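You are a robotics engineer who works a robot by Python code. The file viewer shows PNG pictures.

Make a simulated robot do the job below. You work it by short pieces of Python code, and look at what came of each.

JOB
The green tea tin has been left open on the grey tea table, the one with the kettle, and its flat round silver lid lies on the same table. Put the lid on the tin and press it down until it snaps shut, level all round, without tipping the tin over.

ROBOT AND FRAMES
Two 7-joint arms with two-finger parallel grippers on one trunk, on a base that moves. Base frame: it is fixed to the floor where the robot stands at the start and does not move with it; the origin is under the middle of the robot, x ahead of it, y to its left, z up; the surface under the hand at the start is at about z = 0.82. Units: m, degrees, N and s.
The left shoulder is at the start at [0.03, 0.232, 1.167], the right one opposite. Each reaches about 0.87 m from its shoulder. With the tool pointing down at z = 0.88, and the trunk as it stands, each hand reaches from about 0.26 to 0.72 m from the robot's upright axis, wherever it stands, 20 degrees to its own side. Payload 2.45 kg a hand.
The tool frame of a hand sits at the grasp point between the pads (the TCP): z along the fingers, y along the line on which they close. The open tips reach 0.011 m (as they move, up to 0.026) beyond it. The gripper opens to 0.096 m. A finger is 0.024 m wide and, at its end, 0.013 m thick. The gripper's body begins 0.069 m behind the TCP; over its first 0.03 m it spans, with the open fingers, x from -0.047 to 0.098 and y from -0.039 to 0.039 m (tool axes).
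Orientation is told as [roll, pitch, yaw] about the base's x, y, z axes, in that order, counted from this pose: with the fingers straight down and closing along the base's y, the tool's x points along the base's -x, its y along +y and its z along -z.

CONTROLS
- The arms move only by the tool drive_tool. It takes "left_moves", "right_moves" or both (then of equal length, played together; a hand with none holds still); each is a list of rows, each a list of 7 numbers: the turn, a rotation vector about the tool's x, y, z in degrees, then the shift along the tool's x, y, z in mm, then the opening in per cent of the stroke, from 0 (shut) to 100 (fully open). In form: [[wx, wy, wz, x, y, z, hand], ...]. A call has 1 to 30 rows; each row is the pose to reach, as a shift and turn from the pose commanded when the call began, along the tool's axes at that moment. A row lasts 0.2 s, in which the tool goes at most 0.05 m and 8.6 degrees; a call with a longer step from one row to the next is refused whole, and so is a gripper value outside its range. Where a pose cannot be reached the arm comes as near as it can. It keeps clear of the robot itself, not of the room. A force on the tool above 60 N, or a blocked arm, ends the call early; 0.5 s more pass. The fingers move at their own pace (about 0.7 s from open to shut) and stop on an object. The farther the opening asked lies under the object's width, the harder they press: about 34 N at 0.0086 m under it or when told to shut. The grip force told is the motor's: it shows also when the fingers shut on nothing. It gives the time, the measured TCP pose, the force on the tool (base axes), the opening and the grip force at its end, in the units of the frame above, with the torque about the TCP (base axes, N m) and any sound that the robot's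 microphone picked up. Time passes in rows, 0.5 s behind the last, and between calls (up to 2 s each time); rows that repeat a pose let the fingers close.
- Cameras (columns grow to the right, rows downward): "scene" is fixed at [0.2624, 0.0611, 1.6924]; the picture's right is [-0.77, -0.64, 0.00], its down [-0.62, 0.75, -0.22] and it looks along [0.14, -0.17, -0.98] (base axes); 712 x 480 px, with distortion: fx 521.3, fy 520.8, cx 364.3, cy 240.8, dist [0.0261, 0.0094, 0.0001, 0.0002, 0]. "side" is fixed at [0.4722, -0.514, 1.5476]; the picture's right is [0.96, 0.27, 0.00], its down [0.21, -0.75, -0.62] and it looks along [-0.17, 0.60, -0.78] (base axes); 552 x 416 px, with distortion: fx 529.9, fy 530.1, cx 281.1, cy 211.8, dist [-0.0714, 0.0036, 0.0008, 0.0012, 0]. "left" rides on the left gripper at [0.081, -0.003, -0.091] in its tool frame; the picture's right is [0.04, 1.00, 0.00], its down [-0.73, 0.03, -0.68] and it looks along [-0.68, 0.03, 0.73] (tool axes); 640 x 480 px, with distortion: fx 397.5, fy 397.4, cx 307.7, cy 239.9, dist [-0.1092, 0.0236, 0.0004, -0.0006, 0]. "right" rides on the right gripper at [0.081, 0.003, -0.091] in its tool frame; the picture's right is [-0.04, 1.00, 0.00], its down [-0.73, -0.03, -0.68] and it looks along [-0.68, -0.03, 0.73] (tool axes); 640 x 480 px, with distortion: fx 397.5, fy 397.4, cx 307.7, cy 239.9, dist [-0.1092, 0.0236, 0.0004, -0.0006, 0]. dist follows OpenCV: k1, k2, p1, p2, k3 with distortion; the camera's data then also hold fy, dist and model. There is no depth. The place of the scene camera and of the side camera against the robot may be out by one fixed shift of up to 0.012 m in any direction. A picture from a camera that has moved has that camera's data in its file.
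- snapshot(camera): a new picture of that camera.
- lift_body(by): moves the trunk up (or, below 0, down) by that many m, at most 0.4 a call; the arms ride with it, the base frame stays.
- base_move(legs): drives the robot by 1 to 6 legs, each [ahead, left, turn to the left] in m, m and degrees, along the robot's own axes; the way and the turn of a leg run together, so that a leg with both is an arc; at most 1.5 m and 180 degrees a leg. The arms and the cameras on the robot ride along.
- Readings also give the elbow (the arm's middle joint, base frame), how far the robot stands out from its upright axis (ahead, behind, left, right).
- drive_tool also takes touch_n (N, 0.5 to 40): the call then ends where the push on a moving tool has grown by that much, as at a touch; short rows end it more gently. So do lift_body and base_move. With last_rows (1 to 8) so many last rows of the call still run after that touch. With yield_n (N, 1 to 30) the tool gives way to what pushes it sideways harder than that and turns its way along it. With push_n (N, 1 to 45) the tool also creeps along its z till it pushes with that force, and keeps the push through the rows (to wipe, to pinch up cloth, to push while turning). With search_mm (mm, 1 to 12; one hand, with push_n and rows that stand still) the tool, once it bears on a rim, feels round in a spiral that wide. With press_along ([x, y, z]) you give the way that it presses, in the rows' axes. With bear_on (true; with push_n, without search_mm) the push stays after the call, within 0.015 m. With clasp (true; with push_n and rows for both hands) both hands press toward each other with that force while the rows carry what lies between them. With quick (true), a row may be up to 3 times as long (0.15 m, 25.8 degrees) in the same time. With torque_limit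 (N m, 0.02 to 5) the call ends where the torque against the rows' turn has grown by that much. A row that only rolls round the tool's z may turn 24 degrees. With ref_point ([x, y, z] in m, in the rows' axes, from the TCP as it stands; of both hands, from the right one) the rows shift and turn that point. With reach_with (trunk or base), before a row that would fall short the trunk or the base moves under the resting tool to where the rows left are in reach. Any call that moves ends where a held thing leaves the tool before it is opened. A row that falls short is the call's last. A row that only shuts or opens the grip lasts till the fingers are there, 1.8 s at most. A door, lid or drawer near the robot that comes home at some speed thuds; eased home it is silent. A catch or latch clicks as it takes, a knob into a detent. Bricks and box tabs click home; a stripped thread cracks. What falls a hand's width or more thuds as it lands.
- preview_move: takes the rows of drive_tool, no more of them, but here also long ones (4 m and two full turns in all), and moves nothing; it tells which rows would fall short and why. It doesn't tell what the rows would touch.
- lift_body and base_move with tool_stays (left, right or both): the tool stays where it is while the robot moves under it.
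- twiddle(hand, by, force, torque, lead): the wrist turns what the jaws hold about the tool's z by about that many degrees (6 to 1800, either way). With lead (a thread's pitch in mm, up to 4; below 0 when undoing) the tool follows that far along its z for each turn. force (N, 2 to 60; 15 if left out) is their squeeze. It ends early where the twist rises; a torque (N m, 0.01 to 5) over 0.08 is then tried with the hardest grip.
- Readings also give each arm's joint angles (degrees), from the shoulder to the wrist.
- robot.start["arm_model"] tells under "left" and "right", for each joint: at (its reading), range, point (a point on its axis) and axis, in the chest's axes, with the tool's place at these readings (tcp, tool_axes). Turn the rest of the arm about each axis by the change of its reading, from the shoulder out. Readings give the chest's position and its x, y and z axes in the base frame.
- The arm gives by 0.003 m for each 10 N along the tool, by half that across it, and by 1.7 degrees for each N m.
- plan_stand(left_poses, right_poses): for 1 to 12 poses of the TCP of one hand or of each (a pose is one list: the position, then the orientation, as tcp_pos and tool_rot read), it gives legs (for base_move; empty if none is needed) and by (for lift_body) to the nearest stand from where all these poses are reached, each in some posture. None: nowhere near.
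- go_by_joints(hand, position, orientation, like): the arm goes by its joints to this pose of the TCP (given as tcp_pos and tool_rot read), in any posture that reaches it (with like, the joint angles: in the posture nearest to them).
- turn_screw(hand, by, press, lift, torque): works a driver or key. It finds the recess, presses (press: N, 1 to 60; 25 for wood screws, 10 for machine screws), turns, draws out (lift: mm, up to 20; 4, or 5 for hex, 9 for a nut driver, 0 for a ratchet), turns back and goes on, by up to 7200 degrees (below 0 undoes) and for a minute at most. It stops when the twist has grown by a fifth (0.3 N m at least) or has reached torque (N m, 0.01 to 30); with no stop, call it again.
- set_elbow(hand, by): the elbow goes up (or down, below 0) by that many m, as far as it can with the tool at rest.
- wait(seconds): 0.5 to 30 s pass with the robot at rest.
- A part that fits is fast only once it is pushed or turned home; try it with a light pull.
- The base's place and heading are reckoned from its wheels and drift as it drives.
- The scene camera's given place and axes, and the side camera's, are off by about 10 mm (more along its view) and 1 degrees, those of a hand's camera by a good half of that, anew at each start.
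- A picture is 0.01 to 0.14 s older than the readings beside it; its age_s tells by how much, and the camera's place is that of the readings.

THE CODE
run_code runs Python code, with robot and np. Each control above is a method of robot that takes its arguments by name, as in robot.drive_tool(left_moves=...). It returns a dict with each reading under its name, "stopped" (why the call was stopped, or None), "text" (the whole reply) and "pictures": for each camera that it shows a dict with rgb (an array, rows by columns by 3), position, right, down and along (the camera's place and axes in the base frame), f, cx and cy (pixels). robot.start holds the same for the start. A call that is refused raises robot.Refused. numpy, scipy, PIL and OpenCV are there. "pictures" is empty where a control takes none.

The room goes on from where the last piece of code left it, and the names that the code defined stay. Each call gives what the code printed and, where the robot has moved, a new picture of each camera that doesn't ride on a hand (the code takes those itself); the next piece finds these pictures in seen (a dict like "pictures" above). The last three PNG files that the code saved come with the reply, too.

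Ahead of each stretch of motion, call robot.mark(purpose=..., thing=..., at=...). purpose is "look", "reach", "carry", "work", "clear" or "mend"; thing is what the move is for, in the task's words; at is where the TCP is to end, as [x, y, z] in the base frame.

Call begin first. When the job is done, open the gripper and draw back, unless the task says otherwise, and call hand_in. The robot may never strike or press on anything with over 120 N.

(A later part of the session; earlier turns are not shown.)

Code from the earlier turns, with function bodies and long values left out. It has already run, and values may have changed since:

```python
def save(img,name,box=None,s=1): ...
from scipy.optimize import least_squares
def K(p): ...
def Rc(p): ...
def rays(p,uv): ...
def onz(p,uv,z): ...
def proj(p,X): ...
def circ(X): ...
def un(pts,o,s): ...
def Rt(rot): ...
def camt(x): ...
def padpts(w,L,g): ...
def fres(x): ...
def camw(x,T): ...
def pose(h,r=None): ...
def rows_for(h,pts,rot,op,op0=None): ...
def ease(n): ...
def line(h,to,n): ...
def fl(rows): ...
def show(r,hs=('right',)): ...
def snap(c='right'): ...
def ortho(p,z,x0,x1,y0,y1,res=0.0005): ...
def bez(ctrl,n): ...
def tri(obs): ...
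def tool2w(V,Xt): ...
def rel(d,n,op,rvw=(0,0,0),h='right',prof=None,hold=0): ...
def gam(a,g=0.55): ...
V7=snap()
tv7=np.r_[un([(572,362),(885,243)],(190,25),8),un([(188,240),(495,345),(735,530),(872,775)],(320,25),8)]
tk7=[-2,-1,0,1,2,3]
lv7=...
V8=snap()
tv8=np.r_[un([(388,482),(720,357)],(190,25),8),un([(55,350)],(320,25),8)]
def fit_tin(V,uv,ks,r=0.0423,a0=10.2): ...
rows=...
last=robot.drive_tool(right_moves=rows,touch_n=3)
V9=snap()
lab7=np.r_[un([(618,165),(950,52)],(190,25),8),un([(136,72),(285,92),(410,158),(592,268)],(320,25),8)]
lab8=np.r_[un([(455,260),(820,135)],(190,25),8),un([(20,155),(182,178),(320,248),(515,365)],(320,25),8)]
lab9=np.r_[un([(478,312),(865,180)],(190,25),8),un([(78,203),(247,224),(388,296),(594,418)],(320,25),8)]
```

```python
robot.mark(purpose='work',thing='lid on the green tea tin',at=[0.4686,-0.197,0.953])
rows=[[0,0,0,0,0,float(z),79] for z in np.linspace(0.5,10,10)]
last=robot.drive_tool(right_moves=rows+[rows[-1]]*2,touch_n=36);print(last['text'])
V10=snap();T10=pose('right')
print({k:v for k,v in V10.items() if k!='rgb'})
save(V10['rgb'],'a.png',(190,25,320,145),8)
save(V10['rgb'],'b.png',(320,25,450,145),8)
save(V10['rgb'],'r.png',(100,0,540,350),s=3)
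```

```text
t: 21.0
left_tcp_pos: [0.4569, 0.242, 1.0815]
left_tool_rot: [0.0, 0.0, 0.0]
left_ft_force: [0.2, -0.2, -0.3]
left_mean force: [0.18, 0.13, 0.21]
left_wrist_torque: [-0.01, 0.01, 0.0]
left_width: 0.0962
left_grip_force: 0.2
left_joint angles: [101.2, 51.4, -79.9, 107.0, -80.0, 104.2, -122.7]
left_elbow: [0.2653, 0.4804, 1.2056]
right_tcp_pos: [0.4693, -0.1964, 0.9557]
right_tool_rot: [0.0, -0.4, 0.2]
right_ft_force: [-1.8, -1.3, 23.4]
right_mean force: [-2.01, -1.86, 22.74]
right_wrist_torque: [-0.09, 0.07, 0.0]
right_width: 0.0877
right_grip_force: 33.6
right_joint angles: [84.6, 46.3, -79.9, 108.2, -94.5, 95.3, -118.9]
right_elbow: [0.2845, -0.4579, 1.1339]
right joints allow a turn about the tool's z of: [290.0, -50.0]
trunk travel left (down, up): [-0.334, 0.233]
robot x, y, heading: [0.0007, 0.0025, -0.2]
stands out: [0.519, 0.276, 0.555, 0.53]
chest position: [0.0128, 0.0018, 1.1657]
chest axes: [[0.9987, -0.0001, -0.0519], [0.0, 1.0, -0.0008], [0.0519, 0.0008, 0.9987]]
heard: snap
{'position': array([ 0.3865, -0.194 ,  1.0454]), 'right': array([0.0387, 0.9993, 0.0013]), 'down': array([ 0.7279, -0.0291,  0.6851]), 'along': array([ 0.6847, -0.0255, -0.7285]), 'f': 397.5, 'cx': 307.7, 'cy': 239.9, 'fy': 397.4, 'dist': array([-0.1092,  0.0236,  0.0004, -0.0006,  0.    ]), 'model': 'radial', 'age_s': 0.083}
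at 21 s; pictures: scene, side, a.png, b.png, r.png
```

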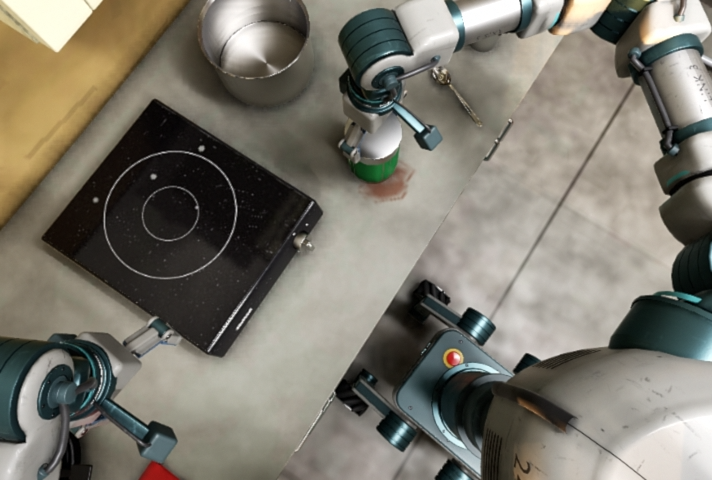

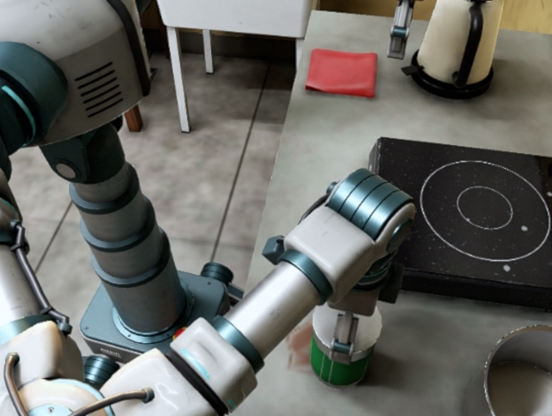

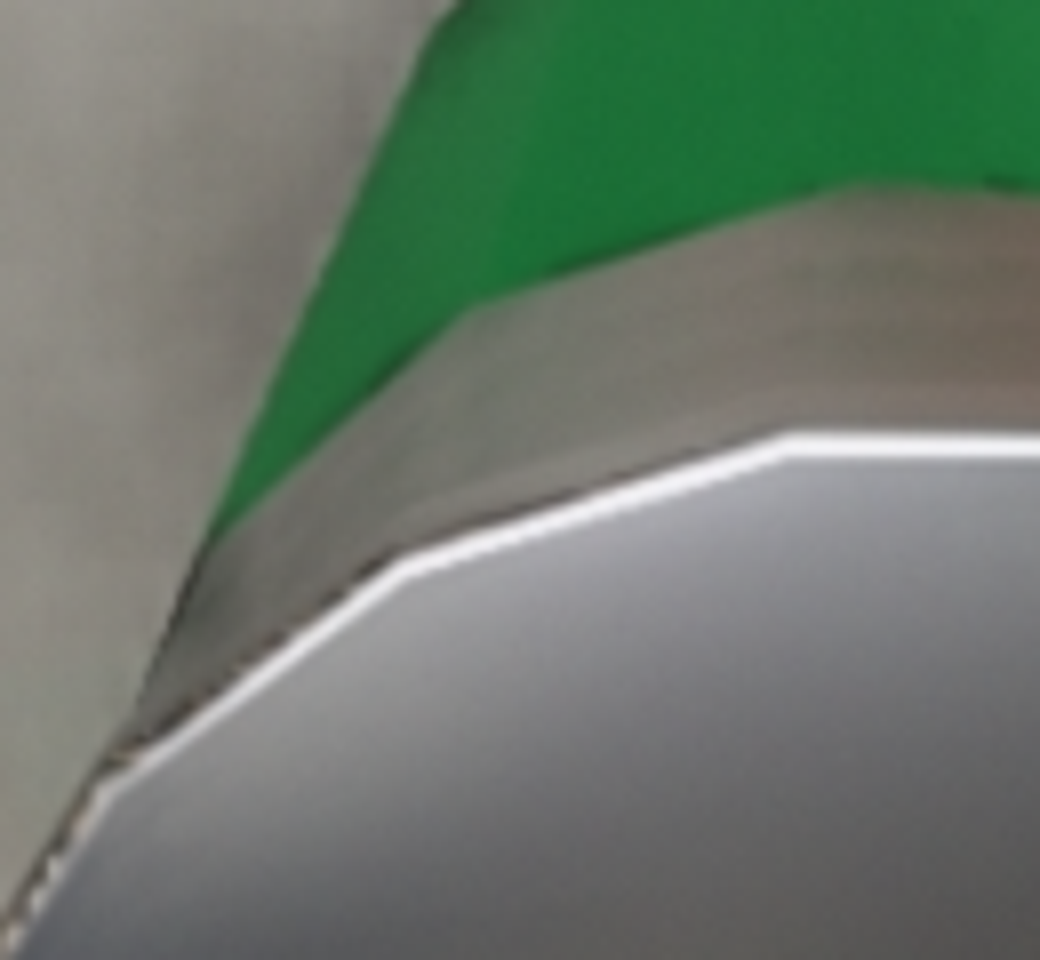

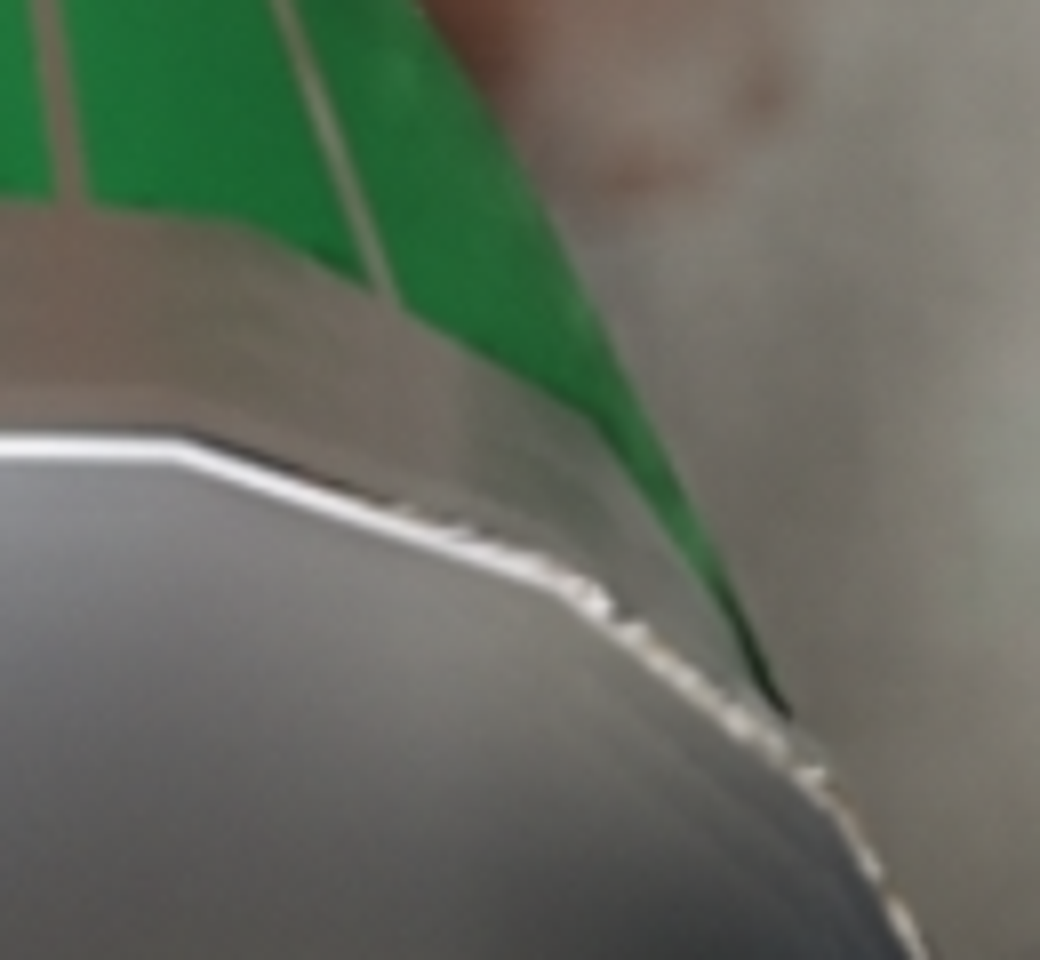

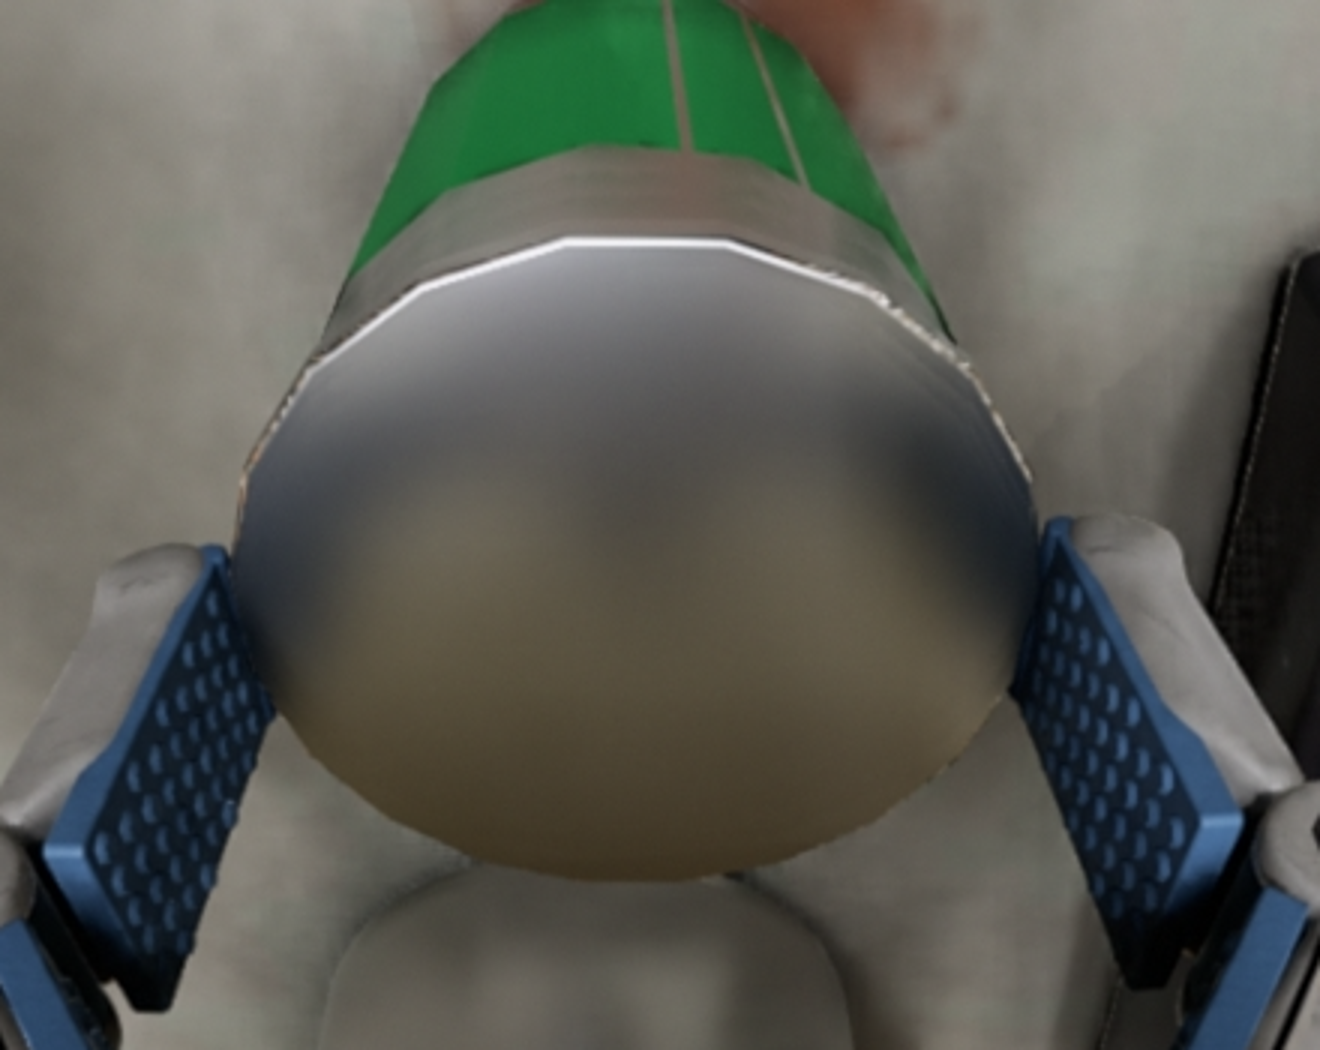

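```python
robot.mark(purpose='work',thing='lid on the green tea tin (light pull to check)',at=[0.4686,-0.197,0.960])
rows=[[0,0,0,0,0,float(-13.5*s),79] for s in ease(6)]
last=robot.drive_tool(right_moves=rows+[rows[-1]]*2);show(last);print([l for l in last['text'].split('\n') if 'heard' in l])
V11=snap()
print(V11['position'],V11['along'])
save(V11['rgb'],'b.png',(320,25,450,145),8)
save(V11['rgb'],'r.png',(100,0,540,350),s=3)
save(snap('side')['rgb'],'c.png',(295,280,400,395),8)
```

```text
t 22.7 stopped None
{'right_tcp_pos': [0.4701, -0.1968, 0.9585], 'right_tool_rot': [0.1, 0.0, 0.1], 'right_ft_force': [-0.7, -0.3, -0.4], 'right_mean force': [0.1, -0.05, -0.88], 'right_wrist_torque': [-0.01, 0.01, 0.0], 'right_width': 0.0877, 'right_grip_force': 33.1, 'right_joint angles': [85.0, 46.3, -79.6, 108.4, -93.9, 96.0, -118.7], 'right_elbow': [0.2874, -0.4577, 1.1354], "right joints allow a turn about the tool's z of": [290.0, -50.0]}
[]
[ 0.3897 -0.1959  1.0491] [ 0.6791 -0.0261 -0.7336]
at 23 s; pictures: scene, side, b.png, r.png, c.png
```

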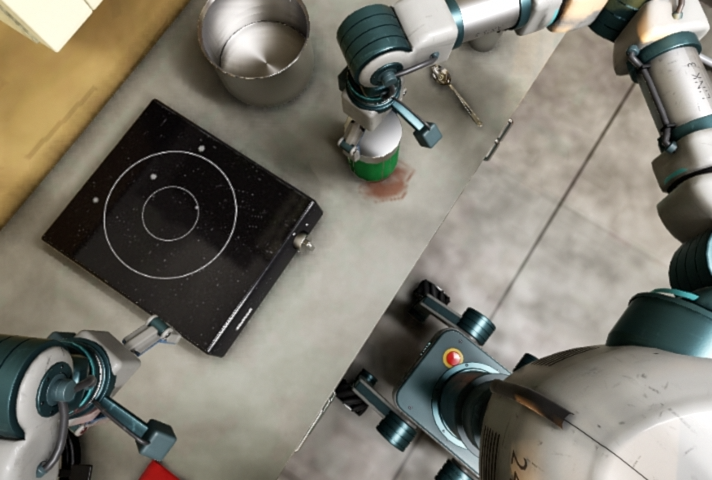

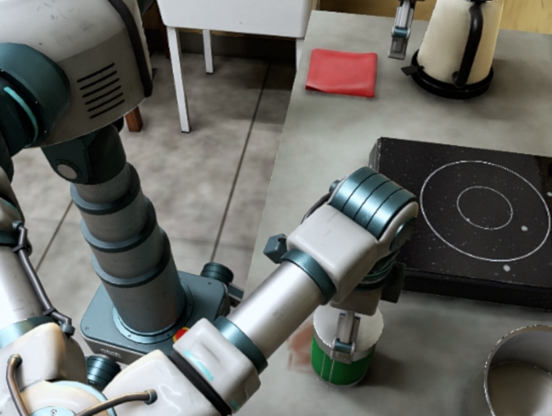

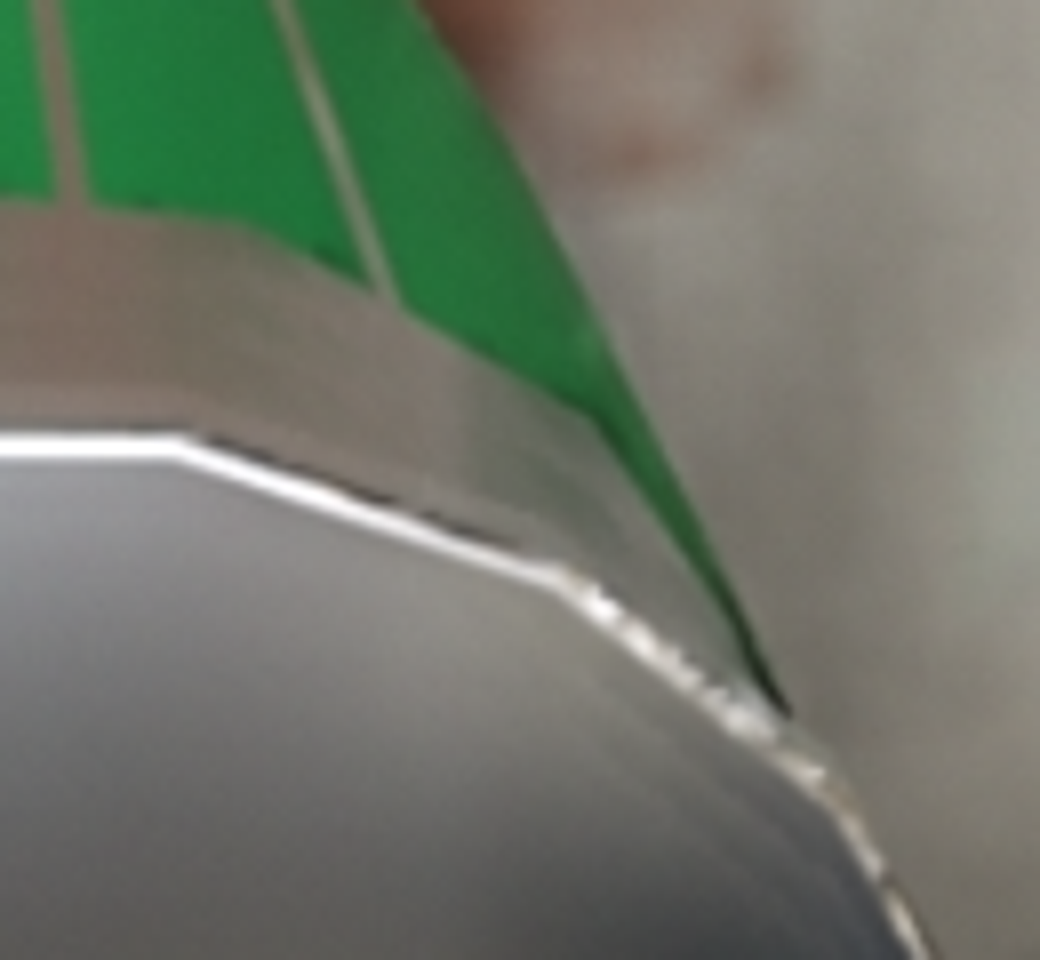

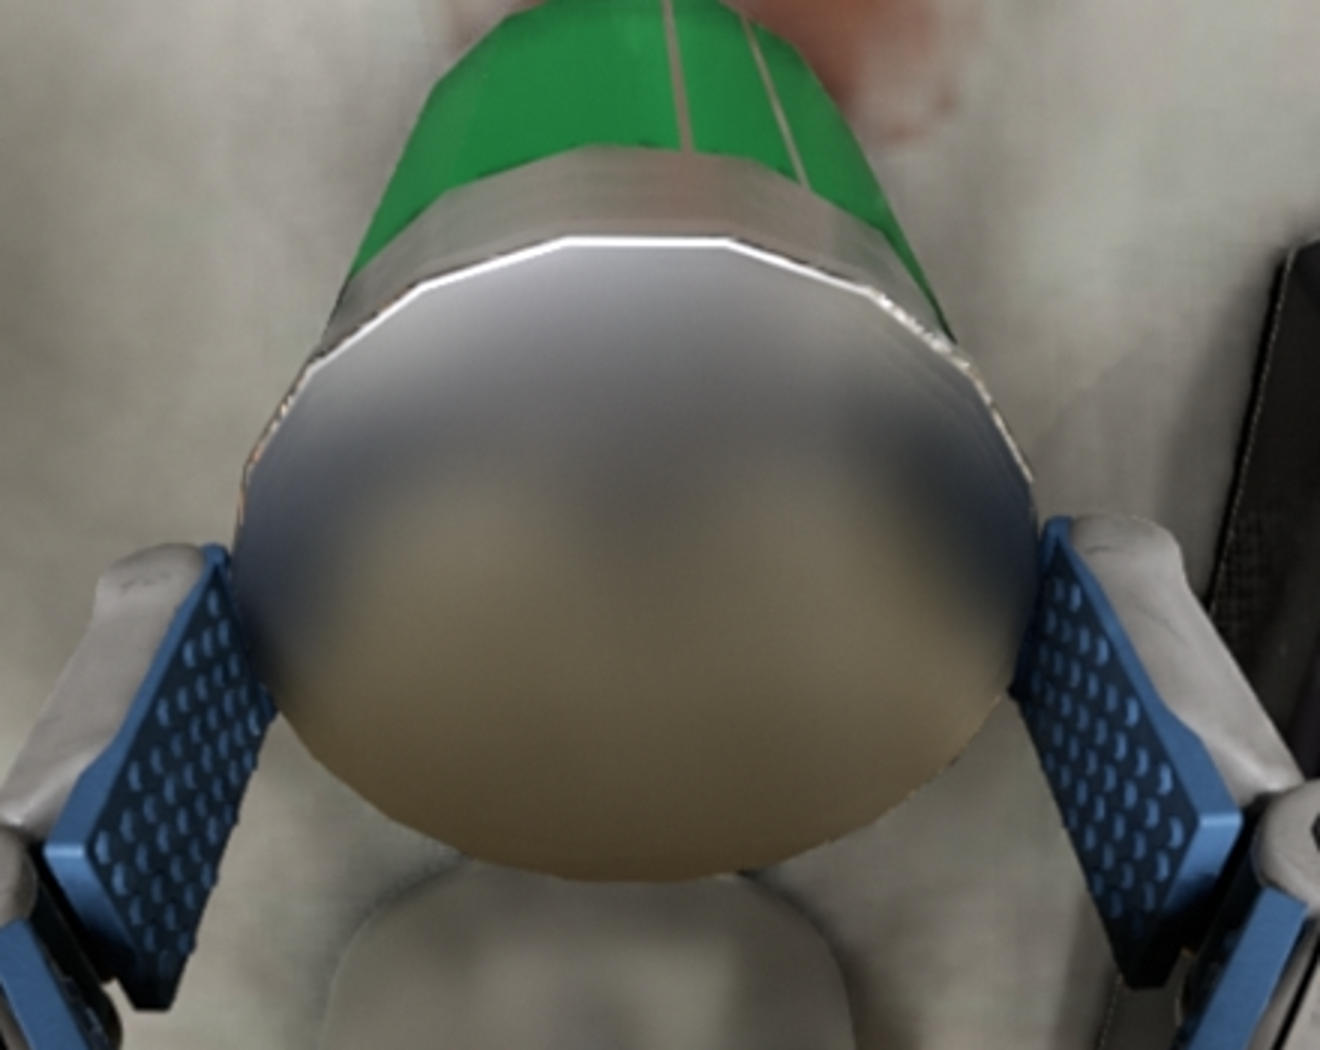

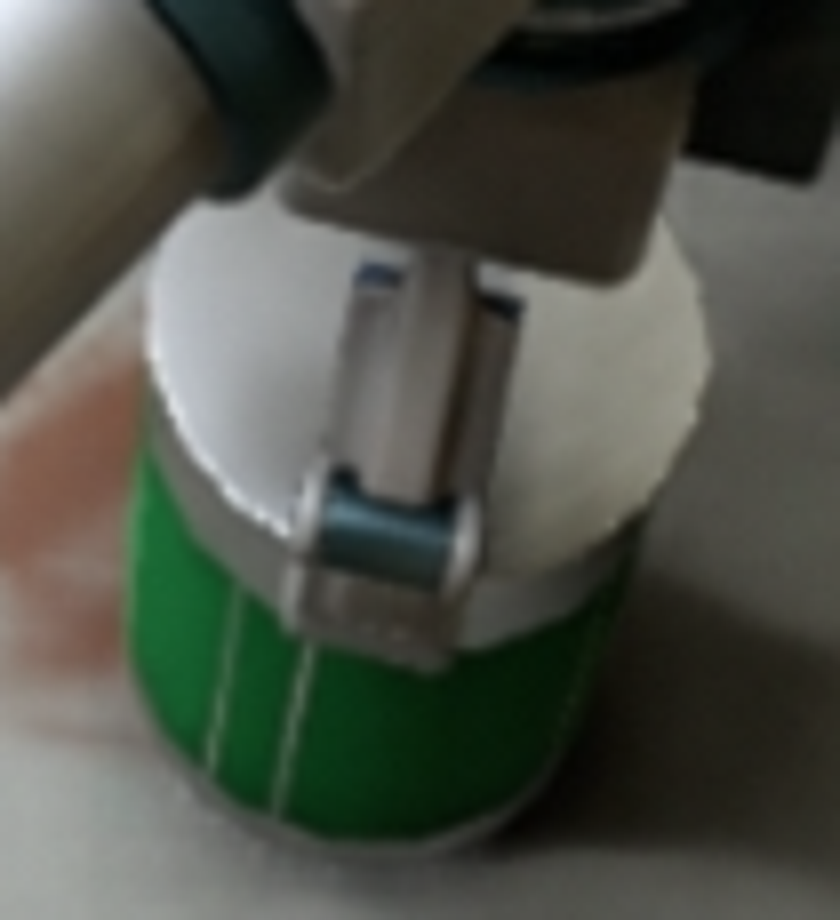

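```python
robot.mark(purpose='carry',thing='closed green tea tin',at=[0.469,-0.197,0.9555])
rows=[[0,0,0,0,0,float(z),79] for z in np.arange(1,8,0.8)]
last=robot.drive_tool(right_moves=rows,touch_n=3.5);show(last);print([l for l in last['text'].split('\n') if 'heard' in l])
assert last['stopped'] and last['right_tcp_pos'][2]<0.958
robot.mark(purpose='clear',thing='closed green tea tin',at=[0.40,-0.23,1.04])
last=robot.drive_tool(right_moves=[[0,0,0,0,0,0,100]]);show(last);print([l for l in last['text'].split('\n') if 'heard' in l])
assert last['right_width']>0.094
p0=pose('right')[0]
pts=bez([p0,p0+[0,0,0.07],[0.40,-0.23,1.04]],8)
last=robot.drive_tool(right_moves=fl(rows_for('right',pts,None,100)));show(last);print([l for l in last['text'].split('\n') if 'heard' in l])
V12=snap()
save(V12['rgb'],'r.png',s=2)
save(V12['rgb'],'a.png',(270,60,460,290),s=5)
```

```text
t 24.9 stopped stopped in row 8 (right hand): the force on the tool changed by as much as was asked; the commanded pose now lies on the row's line, as far along as the tool got
{'right_tcp_pos': [0.4694, -0.1965, 0.9557], 'right_tool_rot': [0.1, -0.3, 0.1], 'right_ft_force': [-0.7, -0.2, 0.6], 'right_wrist_torque': [0.02, -0.08, -0.05], 'right_width': 0.0877, 'right_grip_force': 32.4, 'right_joint angles': [84.7, 46.4, -79.7, 108.7, -94.3, 95.6, -118.5], 'right_elbow': [0.2878, -0.4622, 1.1342], "right joints allow a turn about the tool's z of": [290.0, -50.0]}
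[]
t 25.4 stopped None
{'right_tcp_pos': [0.4698, -0.197, 0.9552], 'right_tool_rot': [0.0, -0.2, 0.1], 'right_ft_force': [0.3, -0.9, 0.5], 'right_mean force': [0.0, -0.33, 1.04], 'right_wrist_torque': [-0.02, 0.0, 0.01], 'right_width': 0.0961, 'right_grip_force': 0.1, 'right_joint angles': [84.6, 46.4, -79.7, 108.6, -94.4, 95.6, -118.7], 'right_elbow': [0.2878, -0.4622, 1.1342], "right joints allow a turn about the tool's z of": [290.0, -50.0]}
[]
t 27.3 stopped None
{'right_tcp_pos': [0.3986, -0.2306, 1.0398], 'right_tool_rot': [0.1, -0.4, 0.1], 'right_ft_force': [-0.1, -0.3, 0.0], 'right_wrist_torque': [-0.05, -0.04, -0.01], 'right_width': 0.0961, 'right_grip_force': 0.1, 'right_joint angles': [91.1, 56.2, -72.6, 122.3, -82.6, 103.7, -113.2], 'right_elbow': [0.2454, -0.5005, 1.1694], "right joints allow a turn about the tool's z of": [280.0, -60.0]}
[]
at 27 s; pictures: scene, side, r.png, a.png
```

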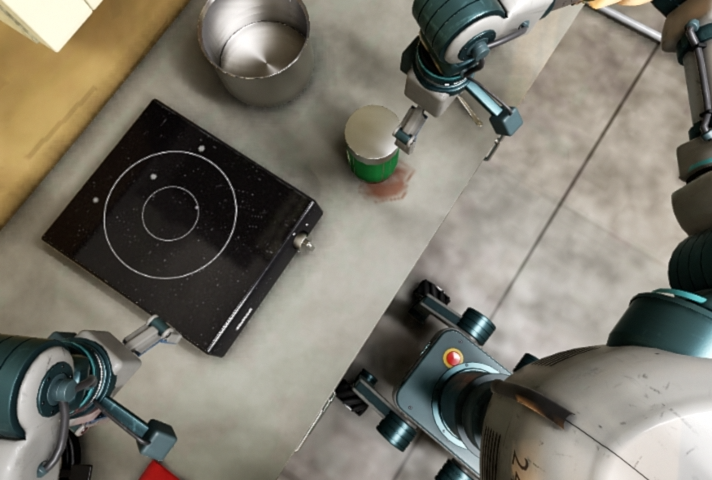

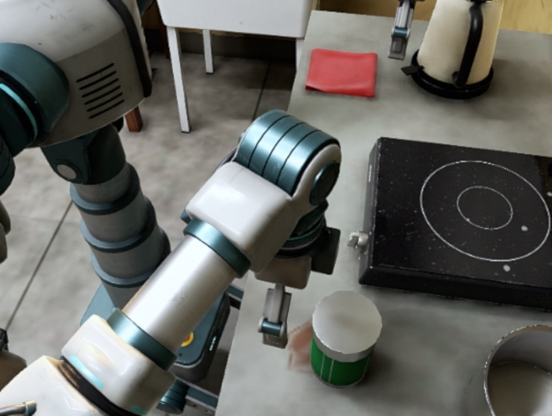

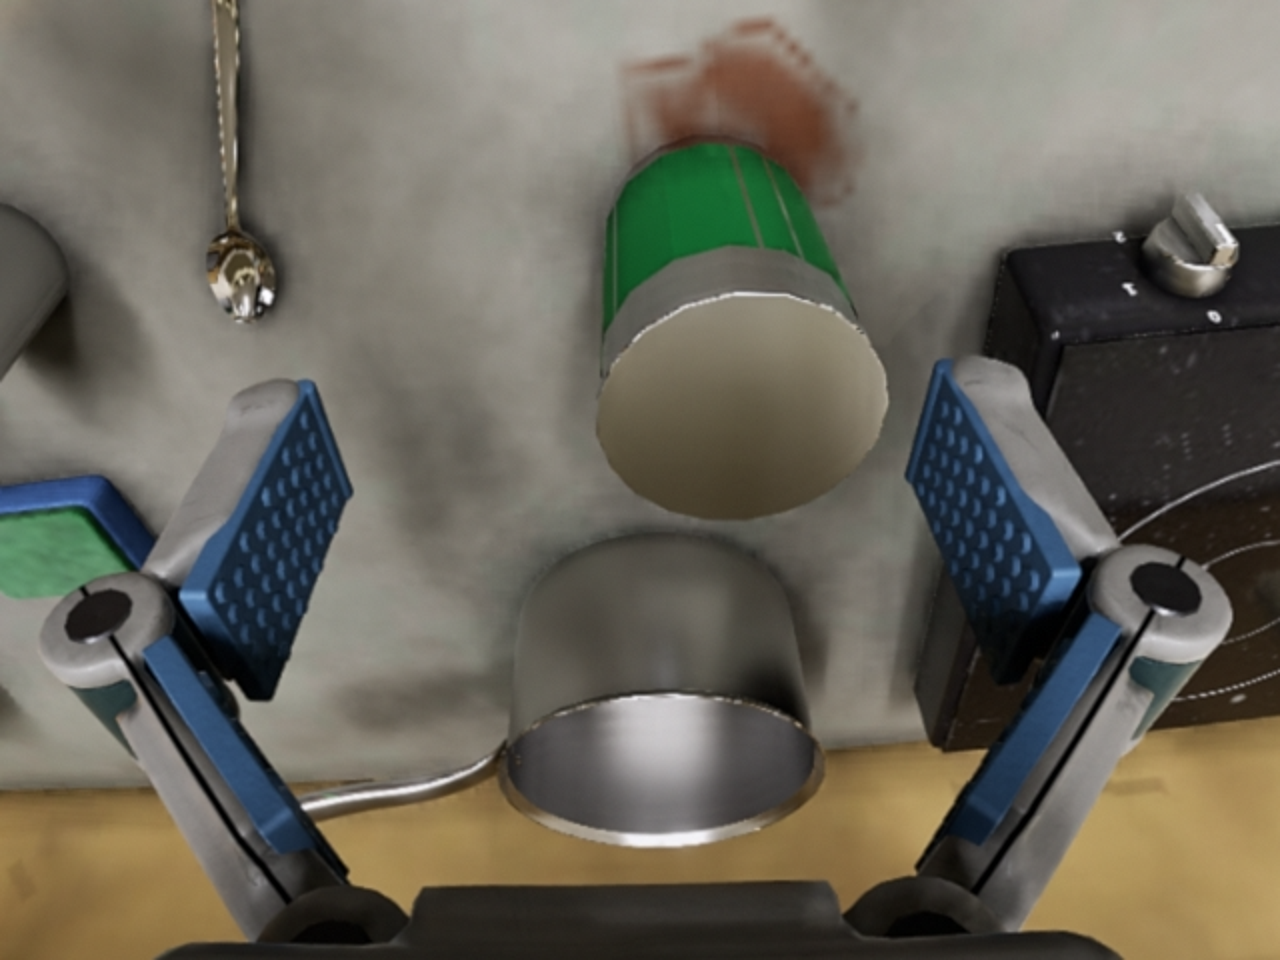

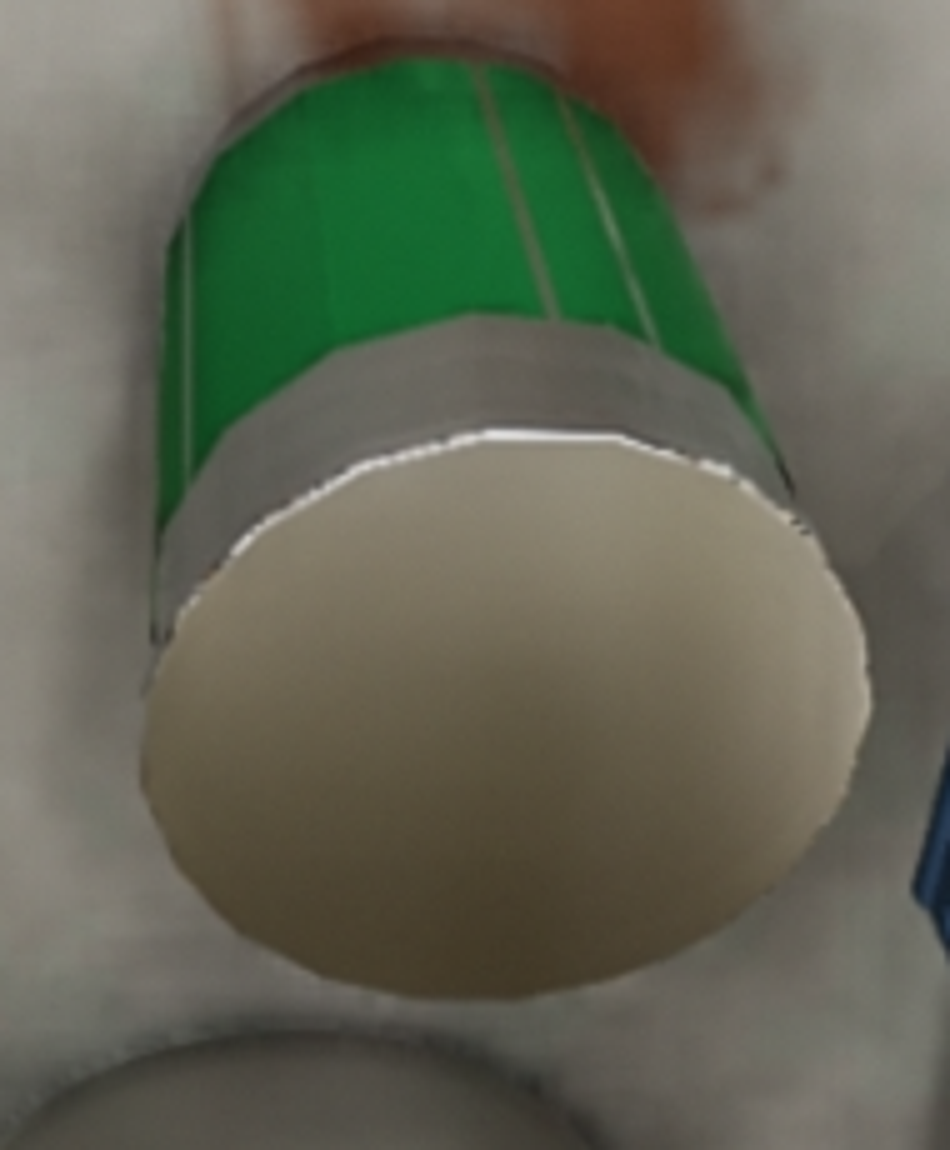

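Request:
hand_in()

```text
Handed in.
```

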